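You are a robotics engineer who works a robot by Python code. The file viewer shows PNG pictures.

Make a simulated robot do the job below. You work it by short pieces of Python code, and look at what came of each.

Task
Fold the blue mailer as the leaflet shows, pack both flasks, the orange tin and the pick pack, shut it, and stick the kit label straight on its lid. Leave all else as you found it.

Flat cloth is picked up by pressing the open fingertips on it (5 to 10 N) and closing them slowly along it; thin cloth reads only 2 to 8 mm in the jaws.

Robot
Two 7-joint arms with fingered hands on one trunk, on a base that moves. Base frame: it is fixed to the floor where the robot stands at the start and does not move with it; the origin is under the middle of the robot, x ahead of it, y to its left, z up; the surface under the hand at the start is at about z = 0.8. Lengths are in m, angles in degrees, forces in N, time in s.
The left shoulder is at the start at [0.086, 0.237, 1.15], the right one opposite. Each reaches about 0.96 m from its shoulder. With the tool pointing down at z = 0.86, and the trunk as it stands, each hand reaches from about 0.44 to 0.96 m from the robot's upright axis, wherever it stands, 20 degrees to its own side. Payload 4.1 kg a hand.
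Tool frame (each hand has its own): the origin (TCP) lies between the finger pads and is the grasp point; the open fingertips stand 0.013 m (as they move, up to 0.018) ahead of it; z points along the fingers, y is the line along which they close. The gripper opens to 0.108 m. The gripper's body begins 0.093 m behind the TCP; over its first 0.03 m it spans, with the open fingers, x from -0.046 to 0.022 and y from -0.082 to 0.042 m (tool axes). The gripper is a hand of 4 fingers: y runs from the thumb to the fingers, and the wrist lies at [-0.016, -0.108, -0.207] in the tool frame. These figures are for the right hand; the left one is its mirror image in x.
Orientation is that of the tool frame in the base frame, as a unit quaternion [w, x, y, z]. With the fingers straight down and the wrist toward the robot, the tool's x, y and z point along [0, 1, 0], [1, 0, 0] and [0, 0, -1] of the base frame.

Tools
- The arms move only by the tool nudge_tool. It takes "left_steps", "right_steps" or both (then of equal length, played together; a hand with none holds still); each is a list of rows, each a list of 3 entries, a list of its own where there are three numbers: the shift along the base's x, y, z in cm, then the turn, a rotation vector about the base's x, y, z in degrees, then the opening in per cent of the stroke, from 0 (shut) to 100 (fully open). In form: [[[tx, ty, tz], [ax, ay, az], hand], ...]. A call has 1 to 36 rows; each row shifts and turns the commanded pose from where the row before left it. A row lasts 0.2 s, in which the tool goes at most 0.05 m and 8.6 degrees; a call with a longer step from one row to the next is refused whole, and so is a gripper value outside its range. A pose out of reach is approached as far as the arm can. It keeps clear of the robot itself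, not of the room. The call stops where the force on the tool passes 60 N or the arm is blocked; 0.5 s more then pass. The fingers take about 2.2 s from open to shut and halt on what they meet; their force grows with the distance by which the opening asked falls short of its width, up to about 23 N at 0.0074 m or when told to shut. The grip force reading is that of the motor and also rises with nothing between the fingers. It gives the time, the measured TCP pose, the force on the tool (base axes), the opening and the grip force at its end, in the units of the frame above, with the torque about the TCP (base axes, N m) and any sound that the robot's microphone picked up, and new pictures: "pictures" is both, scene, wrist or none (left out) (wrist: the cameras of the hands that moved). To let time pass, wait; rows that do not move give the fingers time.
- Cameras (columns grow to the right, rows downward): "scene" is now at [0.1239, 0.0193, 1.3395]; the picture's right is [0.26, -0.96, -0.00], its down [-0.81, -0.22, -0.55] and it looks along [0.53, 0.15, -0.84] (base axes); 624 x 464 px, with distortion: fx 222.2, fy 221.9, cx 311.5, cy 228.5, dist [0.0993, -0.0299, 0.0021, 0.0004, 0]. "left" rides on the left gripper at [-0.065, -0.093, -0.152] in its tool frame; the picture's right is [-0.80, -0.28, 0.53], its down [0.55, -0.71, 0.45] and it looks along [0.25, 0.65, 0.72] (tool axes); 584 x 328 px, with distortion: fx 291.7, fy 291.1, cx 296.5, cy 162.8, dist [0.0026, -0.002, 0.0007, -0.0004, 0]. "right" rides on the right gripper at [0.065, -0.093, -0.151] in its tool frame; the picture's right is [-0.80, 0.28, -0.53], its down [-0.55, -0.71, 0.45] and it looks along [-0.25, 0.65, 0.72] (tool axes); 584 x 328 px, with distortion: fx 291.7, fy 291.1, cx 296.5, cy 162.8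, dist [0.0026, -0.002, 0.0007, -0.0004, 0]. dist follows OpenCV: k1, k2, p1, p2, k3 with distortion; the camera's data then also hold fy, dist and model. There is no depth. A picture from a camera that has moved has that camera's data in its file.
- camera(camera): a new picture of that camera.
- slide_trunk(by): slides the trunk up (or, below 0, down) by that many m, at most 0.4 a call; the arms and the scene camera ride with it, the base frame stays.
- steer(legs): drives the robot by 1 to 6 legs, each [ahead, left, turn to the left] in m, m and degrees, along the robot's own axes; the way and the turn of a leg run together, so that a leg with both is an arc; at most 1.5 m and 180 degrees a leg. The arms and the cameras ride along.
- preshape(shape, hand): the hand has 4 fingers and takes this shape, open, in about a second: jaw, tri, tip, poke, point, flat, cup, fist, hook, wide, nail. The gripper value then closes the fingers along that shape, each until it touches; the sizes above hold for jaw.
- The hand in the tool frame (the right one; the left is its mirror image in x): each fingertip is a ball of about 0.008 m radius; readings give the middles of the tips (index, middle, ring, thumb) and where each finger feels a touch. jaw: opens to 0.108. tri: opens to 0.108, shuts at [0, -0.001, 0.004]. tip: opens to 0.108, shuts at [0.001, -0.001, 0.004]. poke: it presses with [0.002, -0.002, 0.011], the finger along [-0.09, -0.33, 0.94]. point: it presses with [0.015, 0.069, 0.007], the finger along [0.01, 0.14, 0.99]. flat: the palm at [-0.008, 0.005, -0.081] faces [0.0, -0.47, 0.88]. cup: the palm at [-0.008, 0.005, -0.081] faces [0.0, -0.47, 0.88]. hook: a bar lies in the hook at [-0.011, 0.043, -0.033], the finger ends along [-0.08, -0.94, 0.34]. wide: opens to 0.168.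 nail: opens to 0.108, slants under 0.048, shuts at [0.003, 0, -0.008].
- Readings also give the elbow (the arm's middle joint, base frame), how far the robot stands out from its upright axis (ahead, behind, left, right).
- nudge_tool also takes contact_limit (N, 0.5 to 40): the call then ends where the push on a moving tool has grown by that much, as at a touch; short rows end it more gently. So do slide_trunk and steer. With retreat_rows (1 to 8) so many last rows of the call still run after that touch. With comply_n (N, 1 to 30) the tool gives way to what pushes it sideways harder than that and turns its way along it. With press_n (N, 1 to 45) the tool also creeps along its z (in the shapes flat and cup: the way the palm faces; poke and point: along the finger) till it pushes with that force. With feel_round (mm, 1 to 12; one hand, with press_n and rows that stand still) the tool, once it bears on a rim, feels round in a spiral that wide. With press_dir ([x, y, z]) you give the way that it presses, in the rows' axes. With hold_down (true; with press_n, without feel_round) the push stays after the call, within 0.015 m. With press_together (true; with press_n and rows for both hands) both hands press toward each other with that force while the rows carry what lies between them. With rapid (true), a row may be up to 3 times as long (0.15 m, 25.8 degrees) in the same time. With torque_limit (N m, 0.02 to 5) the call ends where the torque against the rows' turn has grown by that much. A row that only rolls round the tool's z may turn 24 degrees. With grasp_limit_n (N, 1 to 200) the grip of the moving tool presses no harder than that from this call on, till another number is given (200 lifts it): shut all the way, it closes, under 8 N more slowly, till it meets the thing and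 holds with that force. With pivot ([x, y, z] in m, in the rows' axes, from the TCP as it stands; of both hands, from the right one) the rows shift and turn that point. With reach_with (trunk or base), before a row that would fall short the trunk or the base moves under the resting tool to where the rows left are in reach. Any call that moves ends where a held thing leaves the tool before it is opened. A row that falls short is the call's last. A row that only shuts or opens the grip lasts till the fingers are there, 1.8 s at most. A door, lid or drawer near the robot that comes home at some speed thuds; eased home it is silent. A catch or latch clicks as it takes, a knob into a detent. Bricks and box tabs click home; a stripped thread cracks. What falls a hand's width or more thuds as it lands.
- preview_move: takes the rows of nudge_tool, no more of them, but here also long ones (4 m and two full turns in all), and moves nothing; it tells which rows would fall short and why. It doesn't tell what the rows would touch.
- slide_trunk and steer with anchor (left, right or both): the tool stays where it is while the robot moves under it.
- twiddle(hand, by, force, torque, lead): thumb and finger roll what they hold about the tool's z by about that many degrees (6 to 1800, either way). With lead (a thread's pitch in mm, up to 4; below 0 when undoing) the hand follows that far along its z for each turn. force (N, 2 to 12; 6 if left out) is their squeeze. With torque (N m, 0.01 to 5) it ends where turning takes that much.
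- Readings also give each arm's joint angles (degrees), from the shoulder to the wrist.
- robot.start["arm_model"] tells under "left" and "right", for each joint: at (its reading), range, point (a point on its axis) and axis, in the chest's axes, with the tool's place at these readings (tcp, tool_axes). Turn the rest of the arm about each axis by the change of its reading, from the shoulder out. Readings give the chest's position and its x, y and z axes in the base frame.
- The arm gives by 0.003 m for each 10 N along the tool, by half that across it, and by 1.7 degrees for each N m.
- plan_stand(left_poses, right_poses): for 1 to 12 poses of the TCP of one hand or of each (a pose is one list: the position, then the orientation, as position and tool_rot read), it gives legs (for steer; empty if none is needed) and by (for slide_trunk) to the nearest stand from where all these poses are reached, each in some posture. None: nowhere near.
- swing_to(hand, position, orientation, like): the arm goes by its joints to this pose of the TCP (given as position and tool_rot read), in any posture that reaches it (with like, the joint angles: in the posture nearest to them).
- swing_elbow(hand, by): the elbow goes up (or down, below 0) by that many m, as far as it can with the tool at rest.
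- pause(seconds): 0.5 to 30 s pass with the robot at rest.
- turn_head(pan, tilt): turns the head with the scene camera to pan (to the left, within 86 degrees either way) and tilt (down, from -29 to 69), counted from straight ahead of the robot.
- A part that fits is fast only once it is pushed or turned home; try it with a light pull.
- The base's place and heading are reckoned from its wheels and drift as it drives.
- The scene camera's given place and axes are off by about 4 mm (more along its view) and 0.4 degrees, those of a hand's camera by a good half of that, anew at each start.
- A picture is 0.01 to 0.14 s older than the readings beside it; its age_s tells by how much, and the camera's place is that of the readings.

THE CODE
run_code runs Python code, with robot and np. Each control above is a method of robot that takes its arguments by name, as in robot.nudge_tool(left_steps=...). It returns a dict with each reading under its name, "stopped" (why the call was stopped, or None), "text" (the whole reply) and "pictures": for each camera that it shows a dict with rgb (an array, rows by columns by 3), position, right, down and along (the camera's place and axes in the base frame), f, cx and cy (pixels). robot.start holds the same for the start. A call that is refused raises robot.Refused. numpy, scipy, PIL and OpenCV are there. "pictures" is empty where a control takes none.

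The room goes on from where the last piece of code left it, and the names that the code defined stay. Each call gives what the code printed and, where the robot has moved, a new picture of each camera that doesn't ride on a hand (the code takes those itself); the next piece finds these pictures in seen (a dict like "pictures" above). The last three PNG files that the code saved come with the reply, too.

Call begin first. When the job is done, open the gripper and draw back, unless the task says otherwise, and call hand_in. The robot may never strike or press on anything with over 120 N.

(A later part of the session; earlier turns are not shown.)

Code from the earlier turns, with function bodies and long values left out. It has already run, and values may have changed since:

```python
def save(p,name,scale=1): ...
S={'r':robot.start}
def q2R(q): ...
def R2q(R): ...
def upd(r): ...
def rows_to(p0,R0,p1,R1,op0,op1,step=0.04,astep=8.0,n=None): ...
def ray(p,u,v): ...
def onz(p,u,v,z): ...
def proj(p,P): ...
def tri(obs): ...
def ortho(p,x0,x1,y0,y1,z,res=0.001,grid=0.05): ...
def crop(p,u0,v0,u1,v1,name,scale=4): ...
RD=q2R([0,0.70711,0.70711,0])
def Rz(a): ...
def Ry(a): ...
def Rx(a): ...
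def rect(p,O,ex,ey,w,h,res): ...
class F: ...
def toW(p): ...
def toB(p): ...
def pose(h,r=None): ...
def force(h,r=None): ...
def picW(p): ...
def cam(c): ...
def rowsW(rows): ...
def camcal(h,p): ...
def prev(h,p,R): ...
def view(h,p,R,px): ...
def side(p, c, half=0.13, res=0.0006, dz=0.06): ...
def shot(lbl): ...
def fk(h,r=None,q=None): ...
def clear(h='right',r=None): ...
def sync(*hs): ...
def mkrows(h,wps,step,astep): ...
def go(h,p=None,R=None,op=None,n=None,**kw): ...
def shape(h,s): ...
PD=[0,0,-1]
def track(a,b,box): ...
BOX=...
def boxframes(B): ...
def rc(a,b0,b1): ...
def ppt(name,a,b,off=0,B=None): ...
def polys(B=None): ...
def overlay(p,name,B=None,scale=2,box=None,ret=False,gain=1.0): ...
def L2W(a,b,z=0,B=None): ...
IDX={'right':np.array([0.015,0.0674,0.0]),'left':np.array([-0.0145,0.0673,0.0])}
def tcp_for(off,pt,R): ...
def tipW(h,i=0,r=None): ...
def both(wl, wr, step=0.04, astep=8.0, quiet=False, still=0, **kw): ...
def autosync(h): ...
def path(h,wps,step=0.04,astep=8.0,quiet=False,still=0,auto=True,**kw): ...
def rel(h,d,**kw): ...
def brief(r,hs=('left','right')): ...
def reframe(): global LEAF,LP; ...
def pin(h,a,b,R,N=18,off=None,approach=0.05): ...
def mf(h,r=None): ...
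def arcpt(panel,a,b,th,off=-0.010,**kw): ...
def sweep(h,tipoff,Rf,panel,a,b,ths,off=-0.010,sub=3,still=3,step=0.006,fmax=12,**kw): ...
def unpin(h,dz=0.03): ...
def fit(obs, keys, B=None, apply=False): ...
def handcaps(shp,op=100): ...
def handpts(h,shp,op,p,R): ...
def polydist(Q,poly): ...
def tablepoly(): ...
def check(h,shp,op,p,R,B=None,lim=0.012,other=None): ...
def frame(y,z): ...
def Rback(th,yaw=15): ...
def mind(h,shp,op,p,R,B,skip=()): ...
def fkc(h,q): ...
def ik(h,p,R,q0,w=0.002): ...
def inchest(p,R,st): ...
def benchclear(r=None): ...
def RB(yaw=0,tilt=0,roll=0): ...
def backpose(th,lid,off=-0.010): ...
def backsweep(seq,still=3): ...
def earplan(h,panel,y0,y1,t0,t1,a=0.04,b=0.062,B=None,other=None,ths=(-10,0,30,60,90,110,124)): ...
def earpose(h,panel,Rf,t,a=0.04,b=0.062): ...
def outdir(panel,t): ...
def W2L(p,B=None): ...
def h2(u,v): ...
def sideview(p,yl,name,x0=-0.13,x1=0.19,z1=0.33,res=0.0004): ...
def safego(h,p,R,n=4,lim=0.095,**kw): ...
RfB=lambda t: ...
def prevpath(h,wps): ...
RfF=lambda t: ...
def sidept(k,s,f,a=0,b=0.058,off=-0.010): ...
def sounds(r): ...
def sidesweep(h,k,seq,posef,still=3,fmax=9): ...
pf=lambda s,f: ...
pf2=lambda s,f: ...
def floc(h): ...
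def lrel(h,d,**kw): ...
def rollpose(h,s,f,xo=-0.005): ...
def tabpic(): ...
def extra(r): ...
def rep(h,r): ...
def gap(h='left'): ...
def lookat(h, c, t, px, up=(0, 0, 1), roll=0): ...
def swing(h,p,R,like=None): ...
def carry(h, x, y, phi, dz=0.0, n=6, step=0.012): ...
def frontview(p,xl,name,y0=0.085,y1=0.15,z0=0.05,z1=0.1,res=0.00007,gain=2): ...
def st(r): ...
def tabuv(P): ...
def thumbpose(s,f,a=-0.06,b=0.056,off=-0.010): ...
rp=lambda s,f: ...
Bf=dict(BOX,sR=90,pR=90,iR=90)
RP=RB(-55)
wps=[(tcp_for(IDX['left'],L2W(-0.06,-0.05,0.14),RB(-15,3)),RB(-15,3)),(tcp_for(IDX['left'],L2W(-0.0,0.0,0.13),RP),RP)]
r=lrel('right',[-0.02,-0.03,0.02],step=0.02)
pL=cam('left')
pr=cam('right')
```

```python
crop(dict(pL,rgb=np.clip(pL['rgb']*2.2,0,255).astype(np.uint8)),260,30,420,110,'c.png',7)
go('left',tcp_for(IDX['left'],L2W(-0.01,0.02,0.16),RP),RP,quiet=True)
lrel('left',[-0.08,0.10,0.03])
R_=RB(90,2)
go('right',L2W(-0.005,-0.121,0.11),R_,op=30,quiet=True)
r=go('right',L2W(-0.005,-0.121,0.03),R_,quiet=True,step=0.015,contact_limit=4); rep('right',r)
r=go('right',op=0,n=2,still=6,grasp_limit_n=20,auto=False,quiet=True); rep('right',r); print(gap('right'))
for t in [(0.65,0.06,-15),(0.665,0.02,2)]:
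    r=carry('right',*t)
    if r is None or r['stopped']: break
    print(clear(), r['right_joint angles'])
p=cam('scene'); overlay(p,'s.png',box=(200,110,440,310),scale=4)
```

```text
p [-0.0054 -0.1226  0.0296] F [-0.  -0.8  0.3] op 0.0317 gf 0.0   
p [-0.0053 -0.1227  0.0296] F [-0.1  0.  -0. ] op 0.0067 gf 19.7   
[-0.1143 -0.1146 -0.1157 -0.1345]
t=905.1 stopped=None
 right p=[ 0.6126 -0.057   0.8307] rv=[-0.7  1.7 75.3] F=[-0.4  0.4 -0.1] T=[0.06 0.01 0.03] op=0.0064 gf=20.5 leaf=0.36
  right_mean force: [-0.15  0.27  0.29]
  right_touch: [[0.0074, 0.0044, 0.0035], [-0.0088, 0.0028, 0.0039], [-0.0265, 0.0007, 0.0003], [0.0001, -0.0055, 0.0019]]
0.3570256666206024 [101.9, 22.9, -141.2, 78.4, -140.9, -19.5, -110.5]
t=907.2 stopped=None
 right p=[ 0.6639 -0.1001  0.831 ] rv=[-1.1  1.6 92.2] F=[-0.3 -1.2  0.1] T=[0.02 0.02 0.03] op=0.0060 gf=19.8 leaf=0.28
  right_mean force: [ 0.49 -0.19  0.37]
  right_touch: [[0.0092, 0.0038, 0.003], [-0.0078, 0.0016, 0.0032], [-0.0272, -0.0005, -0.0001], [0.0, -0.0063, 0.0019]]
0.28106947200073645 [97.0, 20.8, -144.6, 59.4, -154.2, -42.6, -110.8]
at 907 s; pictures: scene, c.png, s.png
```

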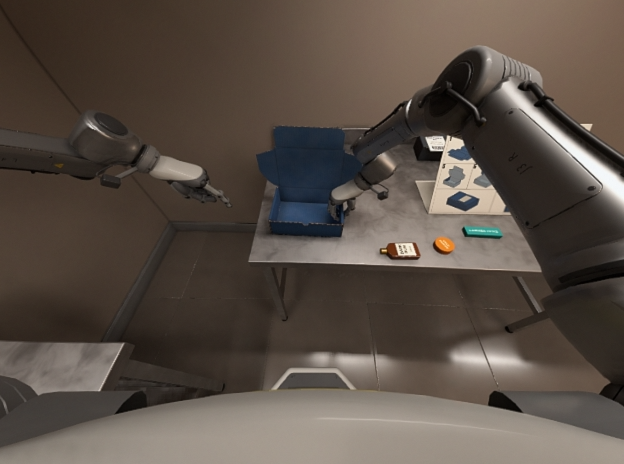

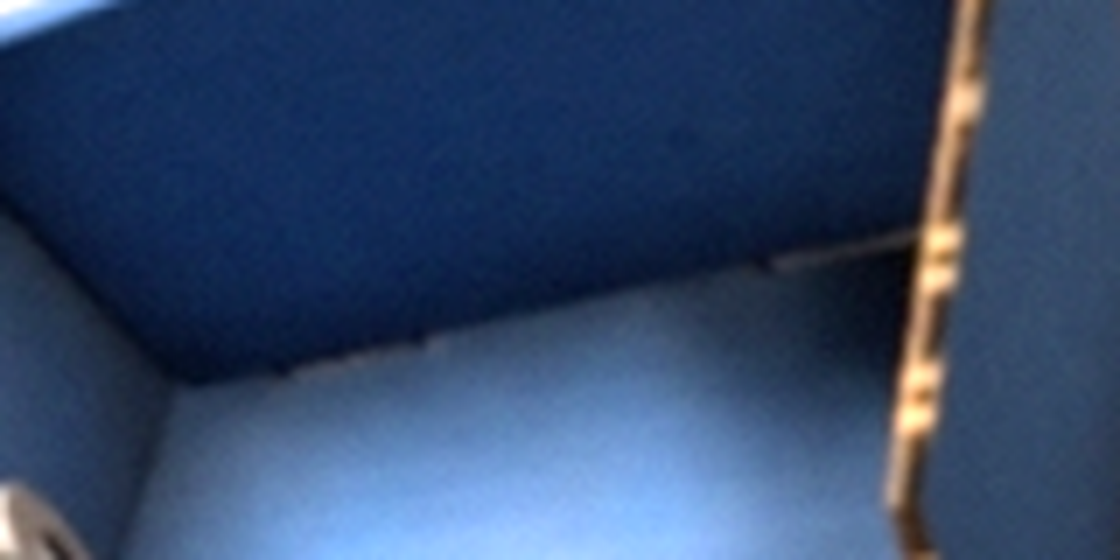

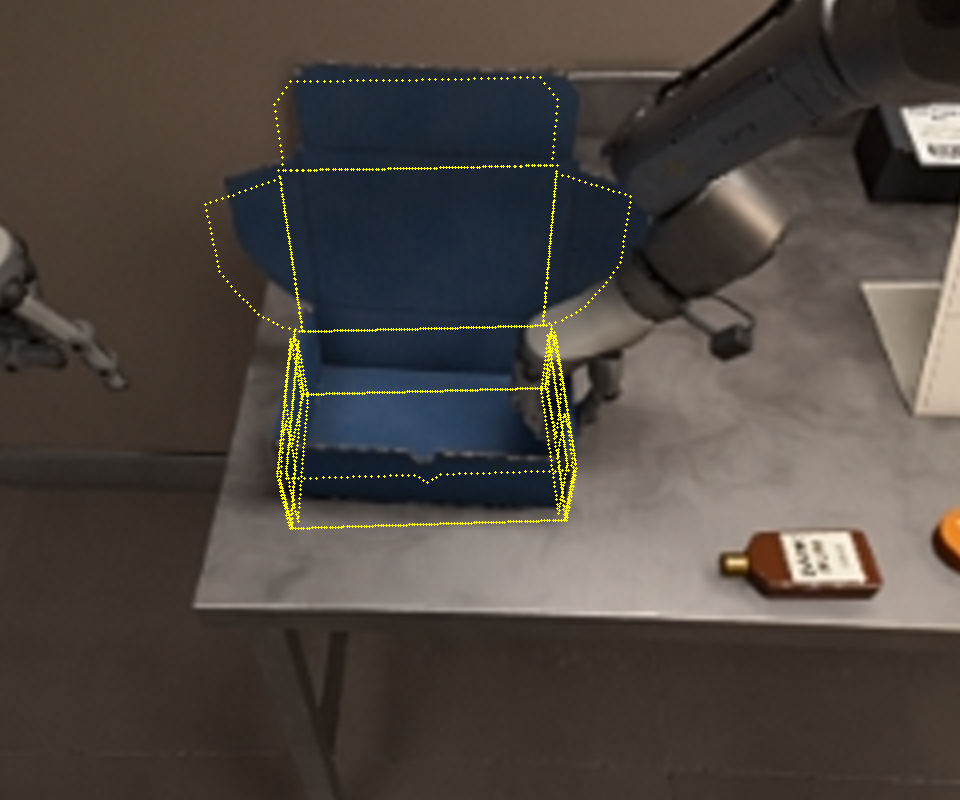

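```python
r=go('right',op=30,n=2,still=4,grasp_limit_n=200,auto=False,quiet=True)
r=lrel('right',[-0.01,0,0.085],step=0.02); rep('right',r)
r=lrel('right',[-0.12,-0.03,0.06],step=0.03); rep('right',r)
swing('right',[0.47,-0.17,1.08],Rz(10)*RD,like=[70,65,-45,125,-105,90,-115])
BOX.update(x=0.675,y=0.016,phi=-2)
RP=RB(-55); go('left',tcp_for(IDX['left'],L2W(-0.02,0.02,0.15),RP),RP,quiet=True)
pL=cam('left'); pr=cam('right'); overlay(pL,'l.png',gain=1.4); overlay(pr,'r.png',gain=1.4)
```

```text
p [-0.0155 -0.1194  0.1177] F [ 0.1 -0.4  0. ] op 0.0331 gf 0.1   
p [-0.1343 -0.1524  0.1779] F [-0.8 -0.1  0.4] op 0.0331 gf 0.0   
None [63.7, 68.8, -47.6, 135.6, -117.6, 85.4, -111.8] 0.44600846176939135
at 920 s; pictures: scene, l.png, r.png
```

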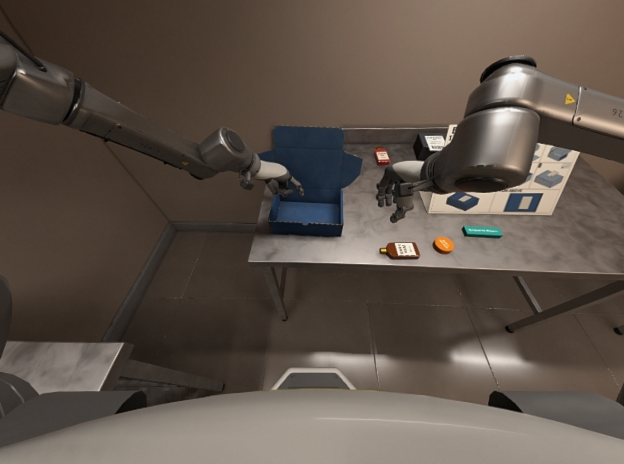

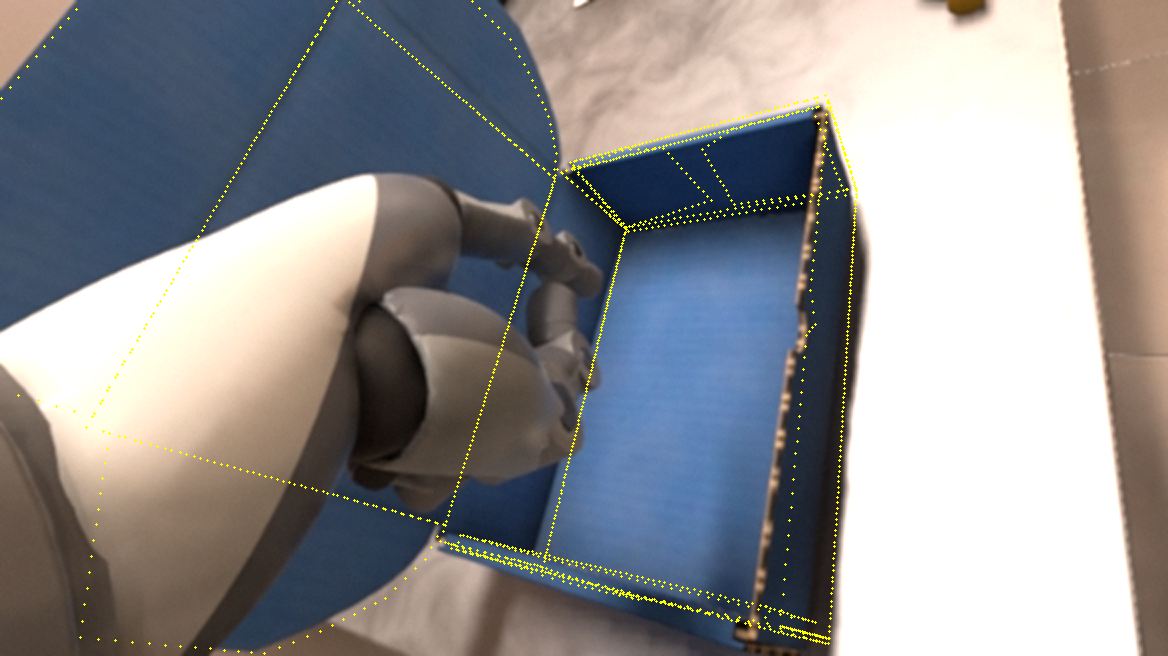

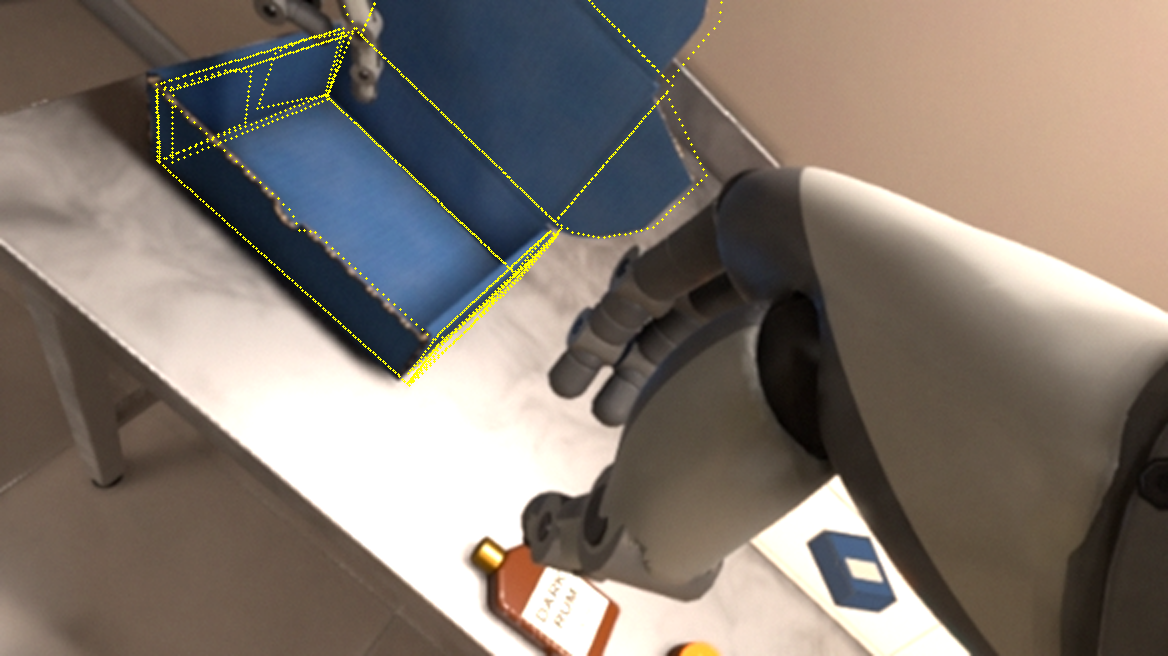

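```python
obs=[(pL,(821,109),'front',-0.122,0.0745),(pL,(753,637),'front',0.122,0.0745),(pL,(557,173),'lid',-0.114,0.0),(pL,(441,527),'lid',0.114,0.0),
(pr,(155,80),'front',0.122,0.0745),(pr,(424,344),'front',-0.122,0.0745),(pr,(693,181),'wR',0.128,0.065),(pr,(657,86),'lid',-0.114,0.157),(pr,(400,378),'base',-0.124,-0.0815)]
o=fit(obs,['x','y','phi','back','lid'],apply=True)
RP=RB(-55); pp=tcp_for(IDX['left'],L2W(0.0,0.0,0.011),RP)
def wingpose(h,t,lid=None,a=0.062,b=0.047,off=-0.010,yaw=None,tilt=-45):
    k='R' if h=='right' else 'L'; sg=1 if h=='right' else -1
    if lid is None: lid=BOX['lid']+np.interp(t,[0,35,70,90,110],[0,14,7,0,-4])
    if yaw is None: yaw=np.interp(t,[0,50,100],[95,85,75])
    R=RB(sg*yaw,tilt); B=dict(BOX,lid=lid); B['w'+k]=t
    return tcp_for(IDX[h],ppt('w'+k,a,b,off,B),R),R,B
for t in (-15,0,20,40,60,80,102):
    p_,R_,B=wingpose('right',t); print(t,W2L(p_),check('right','point',100,p_,R_,B=B,other=('left','point',100,pp,RP)))
```

```text
{'x': 0.6777, 'y': 0.021, 'phi': -3.6204, 'back': 84.825, 'lid': 3.7229} res mm [3.7 3.1 4.4 1.1 1.7 5.8 2.8 3.3 1.4]
-15 [ 0.1308 -0.203   0.091 ] wR/index1 -5, wR/index2 -3, wR/index0 5
0 [ 0.119  -0.2072  0.0913] wR/index1 -1, wR/index2 -0, wR/index0 9
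20 [ 0.0904 -0.209   0.0904] wR/index2 -0, wR/index1 3
40 [ 0.0663 -0.2048  0.0858] wR/index2 -1, wR/index1 6
60 [ 0.0539 -0.1953  0.0863] wR/index2 -0, wR/index1 8
80 [ 0.0472 -0.1817  0.0899] wR/index2 -0, wR/index1 9
102 [ 0.0467 -0.1639  0.0946] wR/index2 -0, wR/index1 10
at 920 s; pictures: none, as the robot has not moved
```

```python
TK=[(0,BOX['lid'],BOX['back'],5),(4,12,88,25),(20,8,84,32),(40,3,82,40),(70,-3,82,58),(100,-7,82,76)]
def tuckpose(t,lid,back,th,a=-0.035,b=0.050,yaw=0):
    B=dict(BOX,tuck=t,lid=lid,back=back); R=RB(yaw,-th)
    return tcp_for([-0.003,0,0.004],ppt('tuck',a,b,-0.001,B),R),R,B
RP=RB(-68); pp=tcp_for(IDX['left'],L2W(-0.005,0.015,0.011),RP); print(check('left','point',100,pp,RP,lim=0.025))
for x in TK:
    p_,R_,B=tuckpose(*x); print(x,W2L(p_),check('right','jaw',0,p_,R_,B=B,other=('left','point',100,pp,RP)))
p0,R0,B=tuckpose(*TK[0])
print(prevpath('right',[(p0+[-0.05,0,0.08],R0),(p0+[0,0,0.06],R0)]+[tuckpose(*x)[:2] for x in TK]))
```

```text
iL/thumb0 -2, pL/thumb0 -2, base/index2 1, table/index2 3, iL/ring2 6, sL/thumb0 6, iL/thumb1 7, efL/thumb0 7, pL/ring2 11, iL/ring1 13, pL/thumb1 13, base/index1 14, iL/mid2 14, sL/ring2 15, efL/thumb1 15, sL/thumb1 16, table/index1 16, ebL/ring2 17, pL/mid2 19, iL/mid1 21, sL/ring1 22, efL/ring2 22, ebL/ring1 23, sL/mid2 23, efL/mid2 24, pL/neck 24, pL/palm 25
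(0, 3.7229, 84.825, 5) [ 0.0942 -0.032   0.2881] tuck/ring2 -2, tuck/index2 -2, tuck/mid2 -2, tuck/thumb2 -1, tuck/index1 -1, tuck/ring1 4, tuck/thumb1 6, tuck/mid1 7
(4, 12, 88, 25) [ 0.0441 -0.032   0.2845] tuck/ring2 -2, tuck/index1 -2, tuck/mid2 -2, tuck/index2 -2, tuck/thumb2 -1, tuck/ring1 2, tuck/mid1 6, tuck/thumb1 8
(20, 8, 84, 32) [ 0.064  -0.032   0.2841] tuck/ring2 -2, tuck/index1 -2, tuck/mid2 -2, tuck/index2 -2, tuck/thumb2 -1, tuck/ring1 3, tuck/mid1 6, tuck/thumb1 7
(40, 3, 82, 40) [ 0.0753 -0.032   0.2778] tuck/ring2 -2, tuck/index2 -2, tuck/mid2 -2, tuck/thumb2 -1, tuck/index1 -0, tuck/ring1 4, tuck/thumb1 6, tuck/mid1 8
(70, -3, 82, 58) [ 0.0762 -0.032   0.2596] tuck/index2 -2, tuck/mid2 -2, tuck/ring2 -1, tuck/thumb2 -1, tuck/index1 1, tuck/thumb1 4, tuck/ring1 6, tuck/mid1 9
(100, -7, 82, 76) [ 0.079  -0.032   0.2347] tuck/index2 -2, tuck/mid2 -2, tuck/thumb2 -1, tuck/ring2 -1, tuck/thumb1 1, tuck/index1 3, tuck/ring1 9, tuck/mid1 11
every row is in reach
at 920 s; pictures: scene
```

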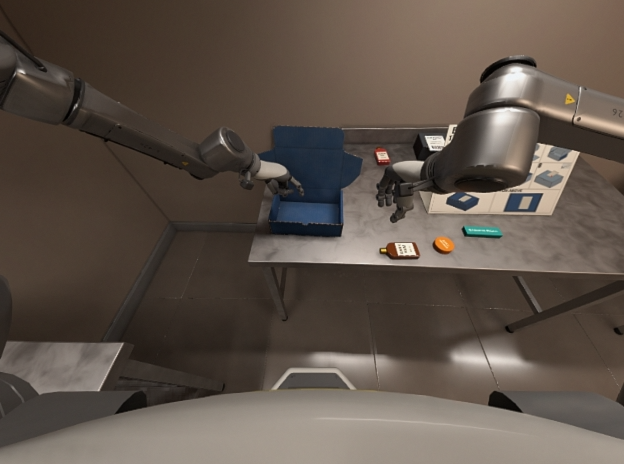

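```python
RP=RB(-60); pp=tcp_for(IDX['left'],L2W(0.005,-0.012,0.011),RP); print(check('left','point',100,pp,RP,lim=0.025))
for x in TK[-2:]:
    p_,R_,B=tuckpose(*x); print(x,check('right','jaw',0,p_,R_,B=B,lim=-1,other=('left','point',100,pp,RP)))
r=pin('left',0.005,-0.012,RP,N=18,approach=0.12)
p0,R0,B=tuckpose(*TK[0])
r=path('right',[(p0+[-0.1,-0.03,0.08],R0,45),(p0+[0,0,0.055],R0,45)],quiet=True); print(r['right_joint angles'],clear())
pr=cam('right'); overlay(pr,'r.png',gain=1.4)
```

```text
base/index2 1, table/index2 3, base/index1 14, table/index1 16
(70, -3, 82, 58) 
(100, -7, 82, 76) OTHER cam/cam 25
t=924.7 stopped=None
 left p=[0.6676 0.0787 0.8054] rv=[ -1.3  -1.5 -63.6] F=[-3.5  4.1 15.3] T=[-1.08 -0.27 -0.19] op=0.0000 gf=0.0
  left_mean force: [-2.08  3.37 11.66]
  left_still pressing with: 18
  left_touch: [[-0.0163, 0.073, 0.0051], None, None, None]
[84.3, 31.4, -54.2, 71.2, -132.4, 82.3, -124.3] 0.4392199540402063
at 928 s; pictures: scene, r.png
```

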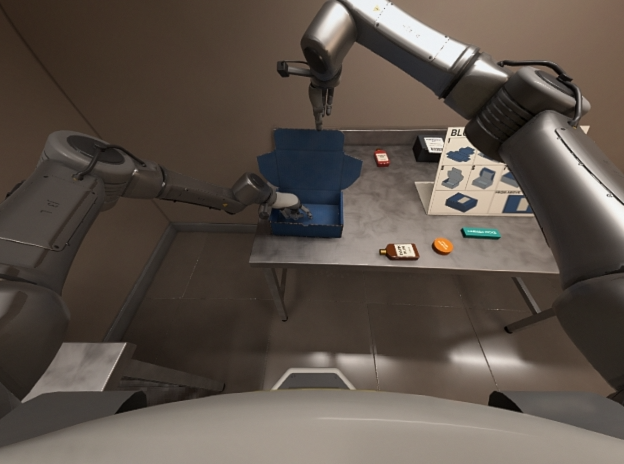

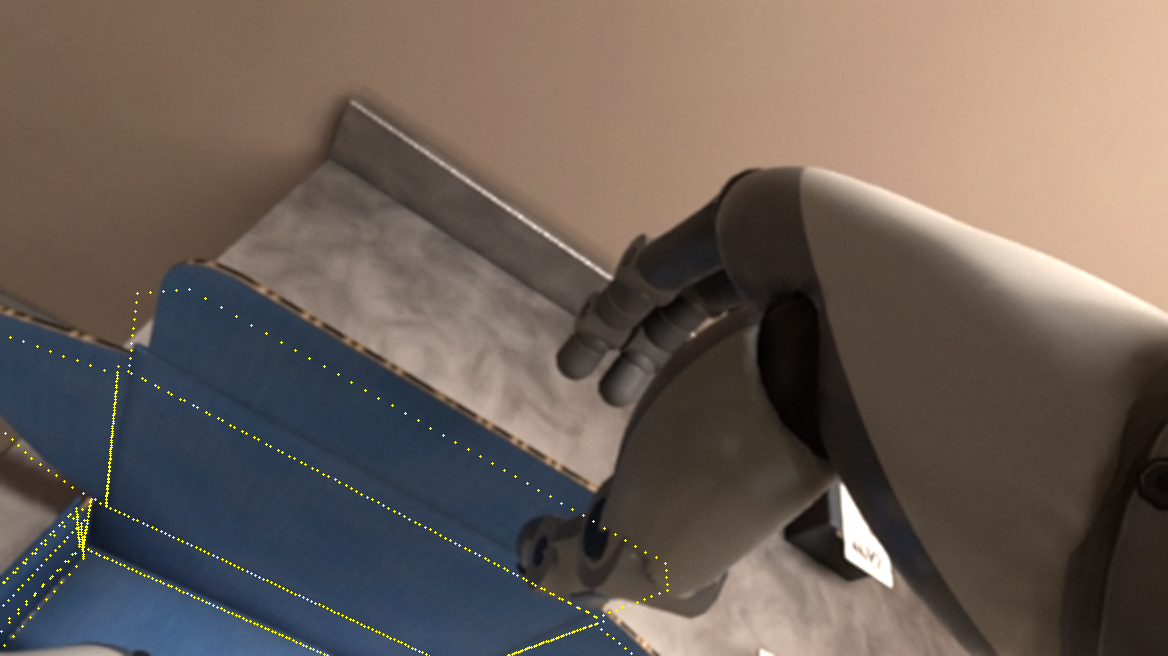

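```python
o=fit([(pr,(206,261),'tuck',0.095,0.069),(pr,(133,347),'lid',0.114,0.157),(pr,(90,497),'lid',0.114,0.0)],['back','lid'],apply=True)
TK[0]=(0,BOX['lid'],BOX['back'],5); TK[1]=(4,10,88,22)
p0,R0,B=tuckpose(*TK[0],a=-0.045)
go('right',p0+[0,0,0.05],R0,quiet=True)
r=go('right',p0,R0,quiet=True,step=0.012,still=1); rep('right',r)
pr=cam('right'); overlay(pr,'r.png',gain=1.4)
r=go('right',op=0,n=3,still=6,auto=False,quiet=True); rep('right',r); print(r.get('right_touch'))
```

```text
{'back': 84.7264, 'lid': 0.85} res mm [3.2 1.7 8.7]
p [ 0.1048 -0.0414  0.287 ] F [ 0.8 -0.1  0.4] op 0.0475 gf 0.1   
p [ 0.1048 -0.0414  0.287 ] F [ 0. -0.  0.] op 0.0000 gf 23.4   
[[0.0077, -0.0026, 0.0038], [-0.0095, -0.0024, 0.0026], [-0.0276, -0.0022, -0.0003], [0.0008, -0.0063, 0.003]]
at 935 s; pictures: scene, r.png
```

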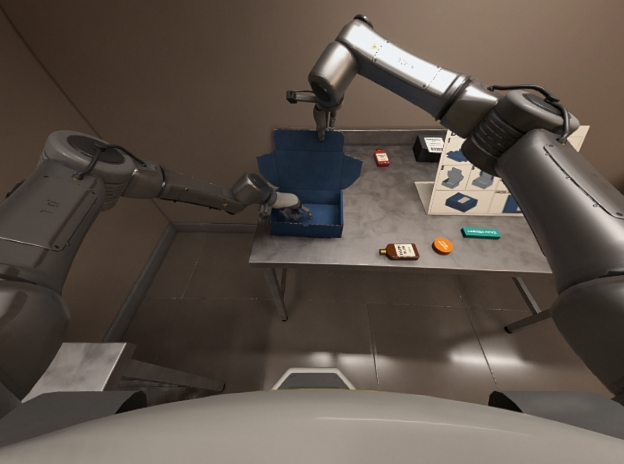

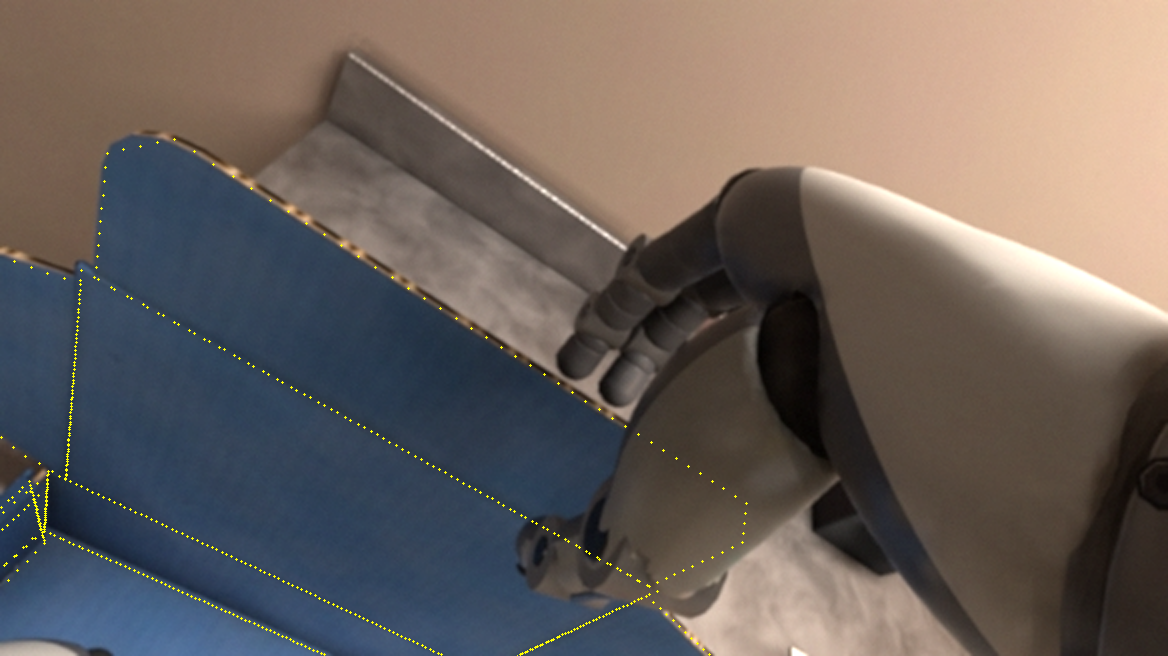

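```python
def tuckpose(t,lid,back,th,a=-0.045,b=0.050,yaw=0):
    B=dict(BOX,tuck=t,lid=lid,back=back); R=RB(yaw,-th)
    return tcp_for([-0.003,-0.004,0.004],ppt('tuck',a,b,-0.001,B),R),R,B
def tucksweep(seq,fmax=16):
    for i in range(1,len(seq)):
        xs=np.linspace(seq[i-1],seq[i],5)[1:]
        r=path('right',[tuckpose(*x)[:2] for x in xs],step=0.010,astep=4,quiet=True,still=2,auto=False)
        print(seq[i],np.round(floc('right'),1),np.round(r['right_torque'],2) if 'right_torque' in r else '',r['right_opening'],r['right_joint angles'],'%.2f'%clear(),r['stopped'] or '')
        if r['stopped'] or np.linalg.norm(mf('right'))>fmax: break
    return tuckpose(*seq[i])[2]
B=tucksweep(TK[:4])
pr=cam('right'); overlay(pr,'r.png',B=B,gain=1.4)
```

```text
(4, 10, 88, 22) [1.  0.7 0.1] [-0.02  0.09 -0.09] 0.0 [77.3, 36.8, -61.0, 96.1, -152.0, 83.0, -104.6] 0.43 
(20, 8, 84, 32) [-0.9  0.4  1.8] [-0.03  0.15  0.05] 0.0 [76.5, 36.9, -64.7, 99.4, -163.2, 82.2, -98.6] 0.43 
(40, 3, 82, 40) [-1.7 -0.8  6.2] [-0.11  0.24 -0.03] 0.0 [93.8, 35.9, -92.4, 98.7, -163.5, 79.3, -73.0] 0.43
at 941 s; pictures: scene, r.png
```

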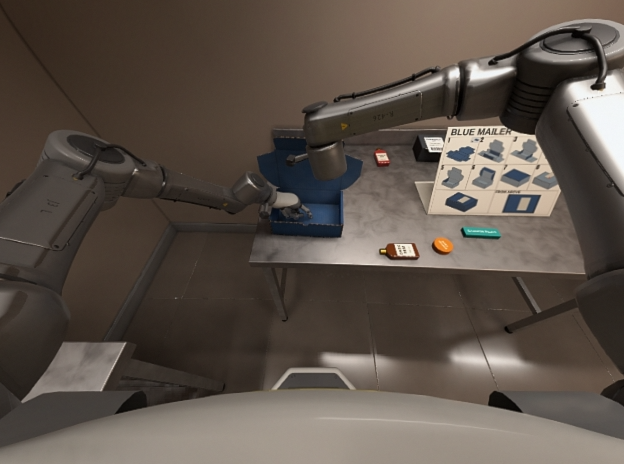

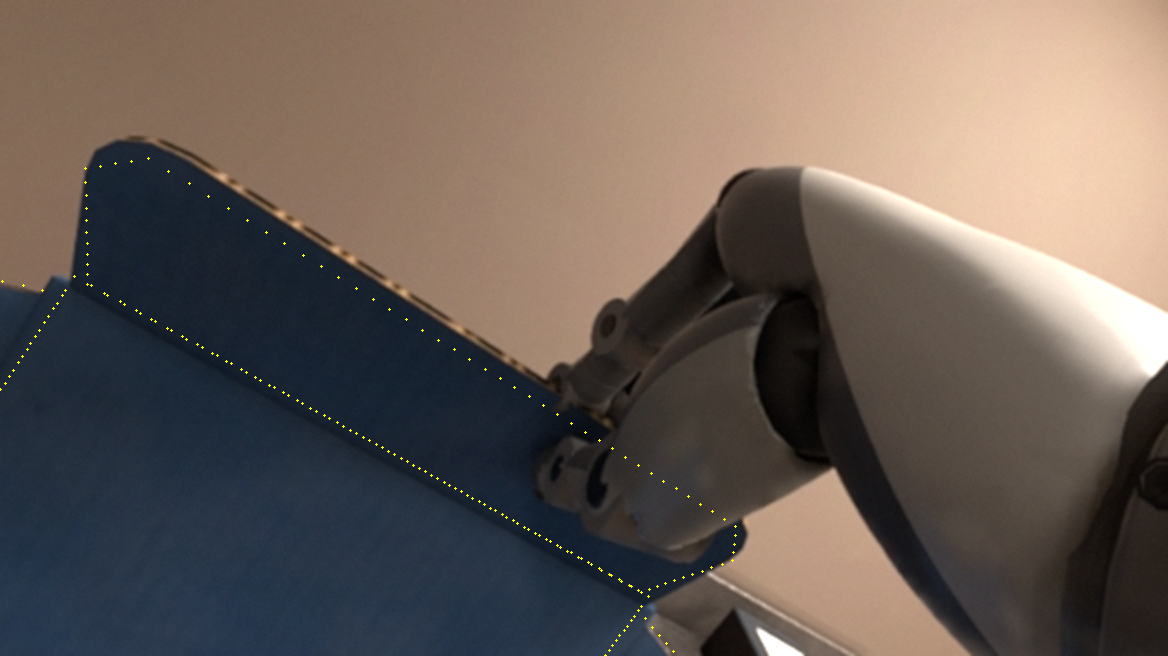

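```python
B=tucksweep([TK[3],(55,0,82,48),TK[4],(85,-5,82,66),TK[5]])
t0=S['r']['time'] if 'time' in S['r'] else None; print(t0,[k for k in S['r'].keys()][:12])
pr=cam('right'); overlay(pr,'r.png',B=B,gain=1.4)
p=cam('scene'); overlay(p,'s.png',B=B,box=(200,90,440,290),scale=4)
```

```text
(55, 0, 82, 48) [-0.8 -1.5  9.2] [-0.05  0.06  0.01] 0.0 [105.8, 26.9, -114.2, 98.0, -163.5, 82.6, -50.5] 0.43 
(70, -3, 82, 58) [-0.7  0.8  7.6] [-0.12 -0.07  0.07] 0.0 [109.4, 15.4, -129.0, 95.0, -164.3, 90.4, -33.8] 0.43 
(85, -5, 82, 66) [-0.6 -0.1  6.5] [-0.11 -0.06  0.  ] 0.0 [108.0, 7.8, -136.2, 90.7, -164.0, 97.6, -26.5] 0.43 
(100, -7, 82, 76) [-0.8 -1.1  6.3] [ 0.03 -0.09 -0.05] 0.0 [103.6, 0.4, -143.7, 82.8, -163.6, 105.3, -21.2] 0.43 
947.7 ['stopped', 'text', 'time', 'left_position', 'left_tool_rot', 'left_contact_force', 'left_mean force', 'left_still pressing with', 'left_torque', 'left_opening', 'left_grip_force', 'left_shape']
at 948 s; pictures: scene, r.png, s.png
```

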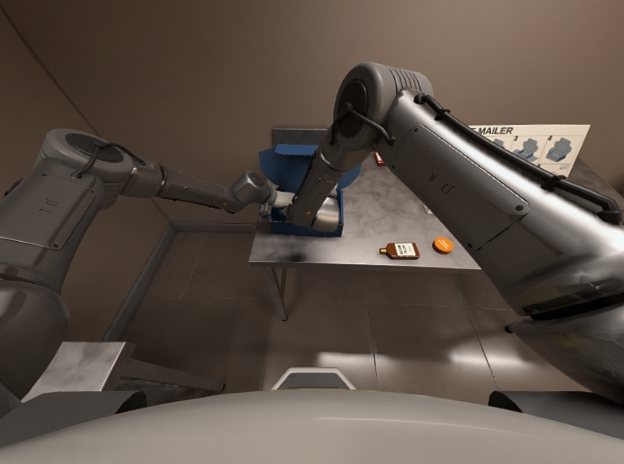

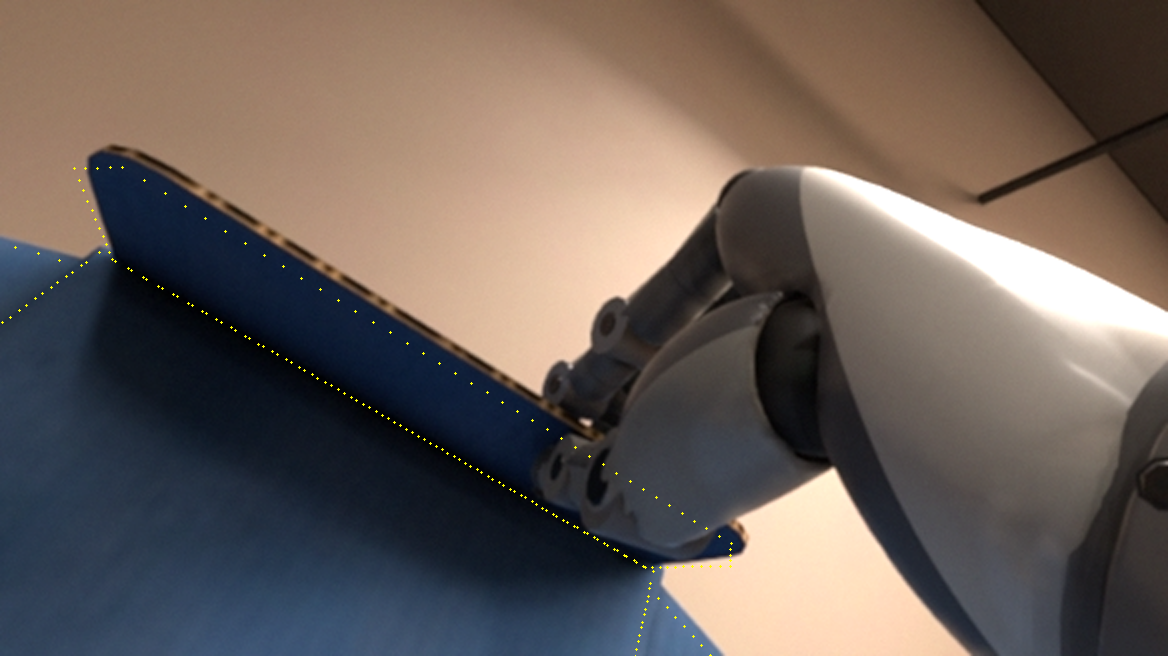

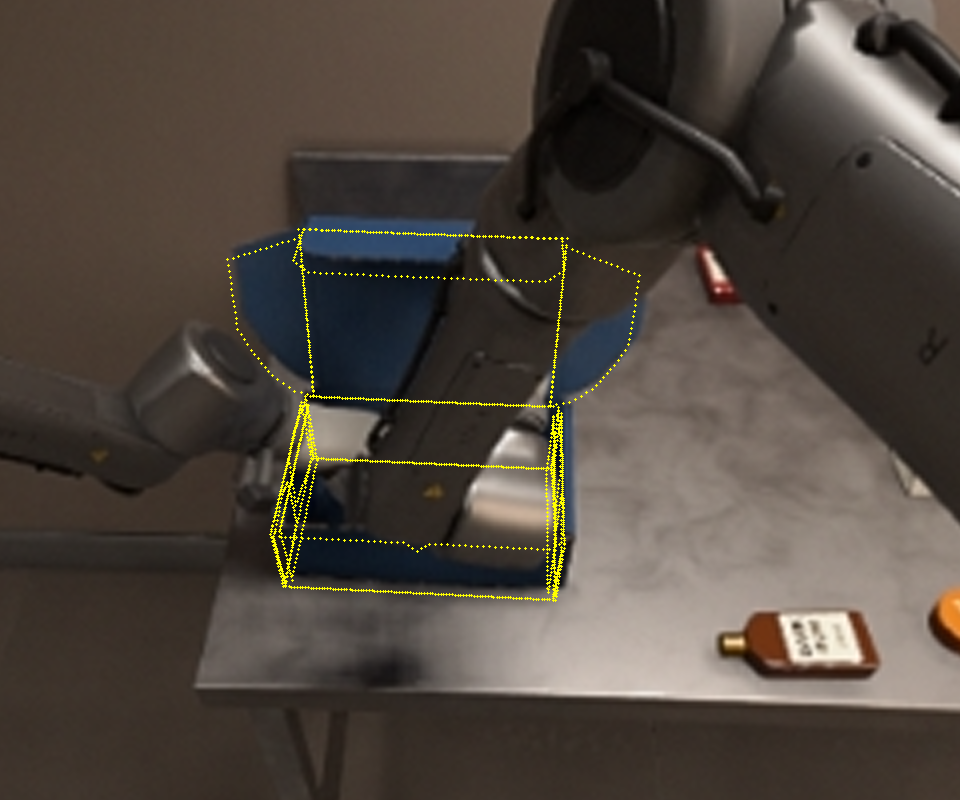

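```python
def ftuck(pr,pts,B):
    return fit([(pr,pts[0],'tuck',0.095,0.069,-0.001),(pr,pts[1],'tuck',0.11,0.0),(pr,pts[2],'tuck',-0.11,0.052),(pr,pts[3],'tuck',-0.11,0.0)],['lid','tuck'],B=B)
o=ftuck(pr,[(120,148),(113,260),(745,545),(662,565)],B)
B=tucksweep([TK[5],(107,-7,82,80)])
pr=cam('right'); overlay(pr,'r.png',B=B,gain=1.4)
for i in range(3):
    r=upd(robot.pause(seconds=15)); print(r['time'],np.round(floc('right'),2))
```

```text
{'lid': -4.7792, 'tuck': 95.8022} res mm [3.1 3.6 4.  3.1]
(107, -7, 82, 80) [-0.4 -1.   5.9] [ 0.11 -0.12 -0.05] 0.0 [100.9, -2.0, -146.2, 78.9, -163.8, 108.2, -19.7] 0.43 
964.4 [-0.51 -0.2   4.77]
979.4 [-0.56 -1.28  4.33]
994.4 [-0.57 -1.52  4.36]
at 994 s; pictures: scene, r.png
```

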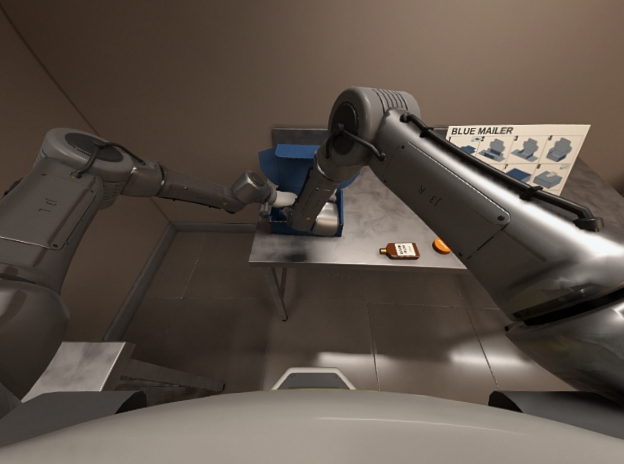

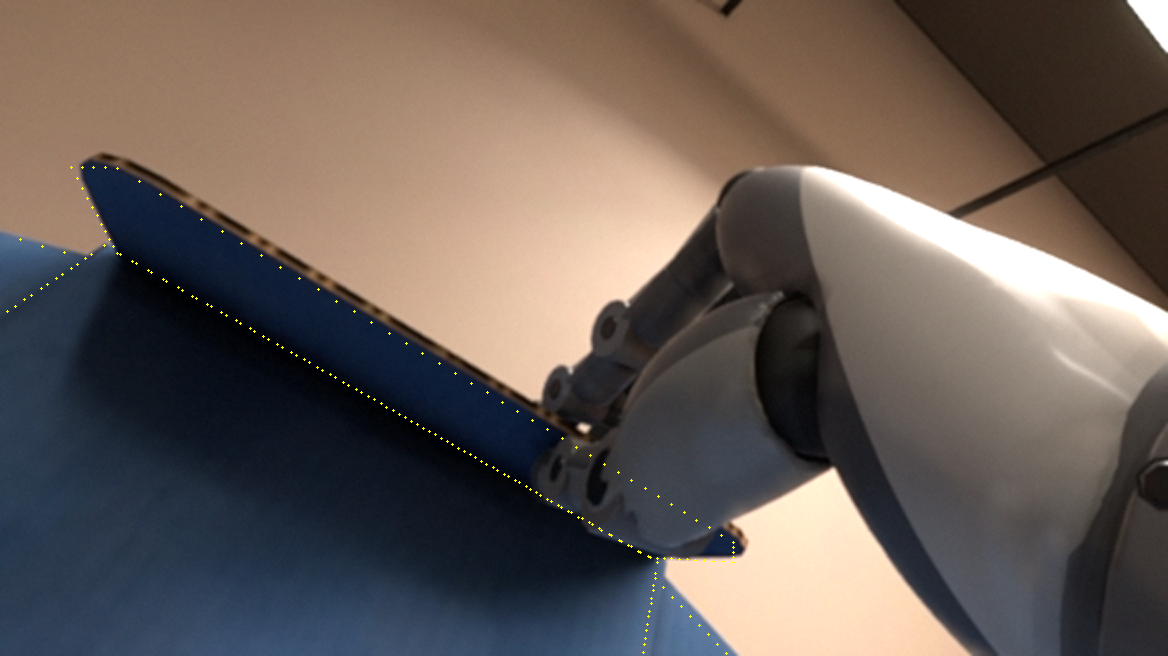

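```python
B=tucksweep([(107,-7,82,80),(98,-5,82,77),(90,-3,82,74),(82,-2,82,70),(74,-1,82,64)])
pr=cam('right'); overlay(pr,'r.png',B=B,gain=1.4)
```

```text
(98, -5, 82, 77) [-0.6 -0.2  2.6] [ 0.02 -0.08 -0.06] 0.0 [103.7, -0.8, -144.9, 82.9, -162.3, 106.4, -19.7] 0.43 
(90, -3, 82, 74) [-0.5 -2.3  1.2] [ 0.   -0.02 -0.02] 0.0 [106.2, 0.4, -143.4, 86.1, -160.7, 104.4, -19.9] 0.43 
(82, -2, 82, 70) [-0.4 -0.1  0.8] [-0.03 -0.01 -0.02] 0.0 [108.9, 2.1, -141.9, 89.1, -159.2, 101.1, -20.4] 0.43 
(74, -1, 82, 64) [-0.3 -0.4  0.2] [-0.04 -0.03  0.06] 0.0 [111.7, 6.1, -138.3, 92.9, -158.8, 95.3, -23.6] 0.43
at 1001 s; pictures: scene, r.png
```

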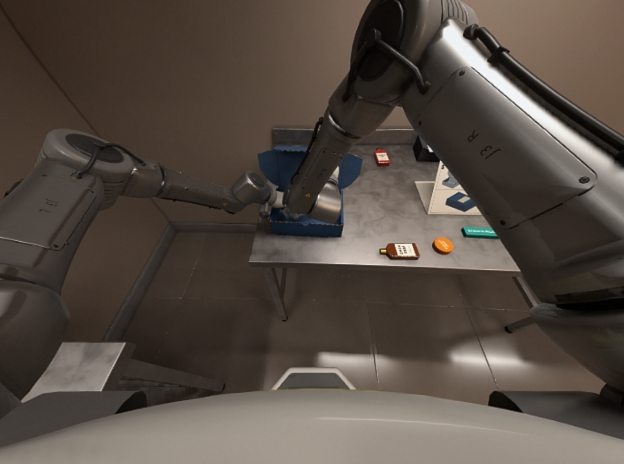

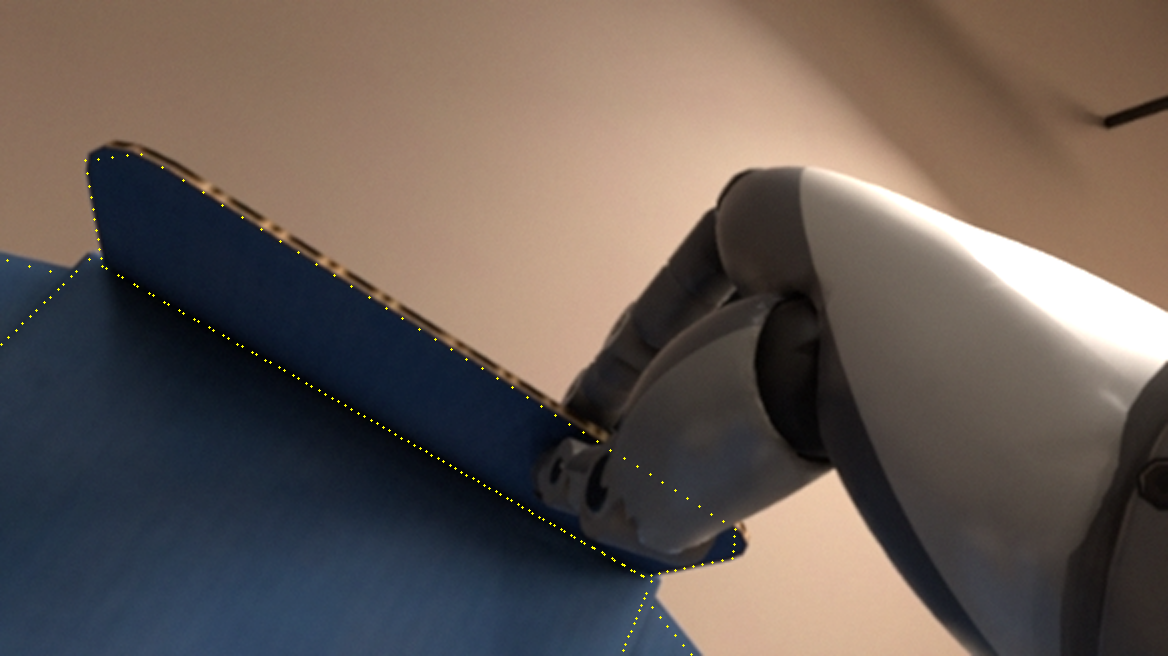

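```python
r=go('right',op=40,n=3,still=3,auto=False,quiet=True); rep('right',r); print(r.get('right_touch'))
pr=cam('right'); overlay(pr,'r.png',B=dict(BOX,tuck=78,lid=0,back=83),gain=1.4)
r=upd(robot.pause(seconds=30)); rep('right',r)
pr2=cam('right'); overlay(pr2,'r2.png',B=dict(BOX,tuck=78,lid=0,back=83),gain=1.4)
```

```text
p [ 0.0706 -0.0433  0.2596] F [-0.1  0.1  0.4] op 0.0435 gf 0.0   
None
p [ 0.0706 -0.0433  0.2596] F [-0.  0.  0.] op 0.0435 gf 0.0
at 1034 s; pictures: scene, r.png, r2.png
```

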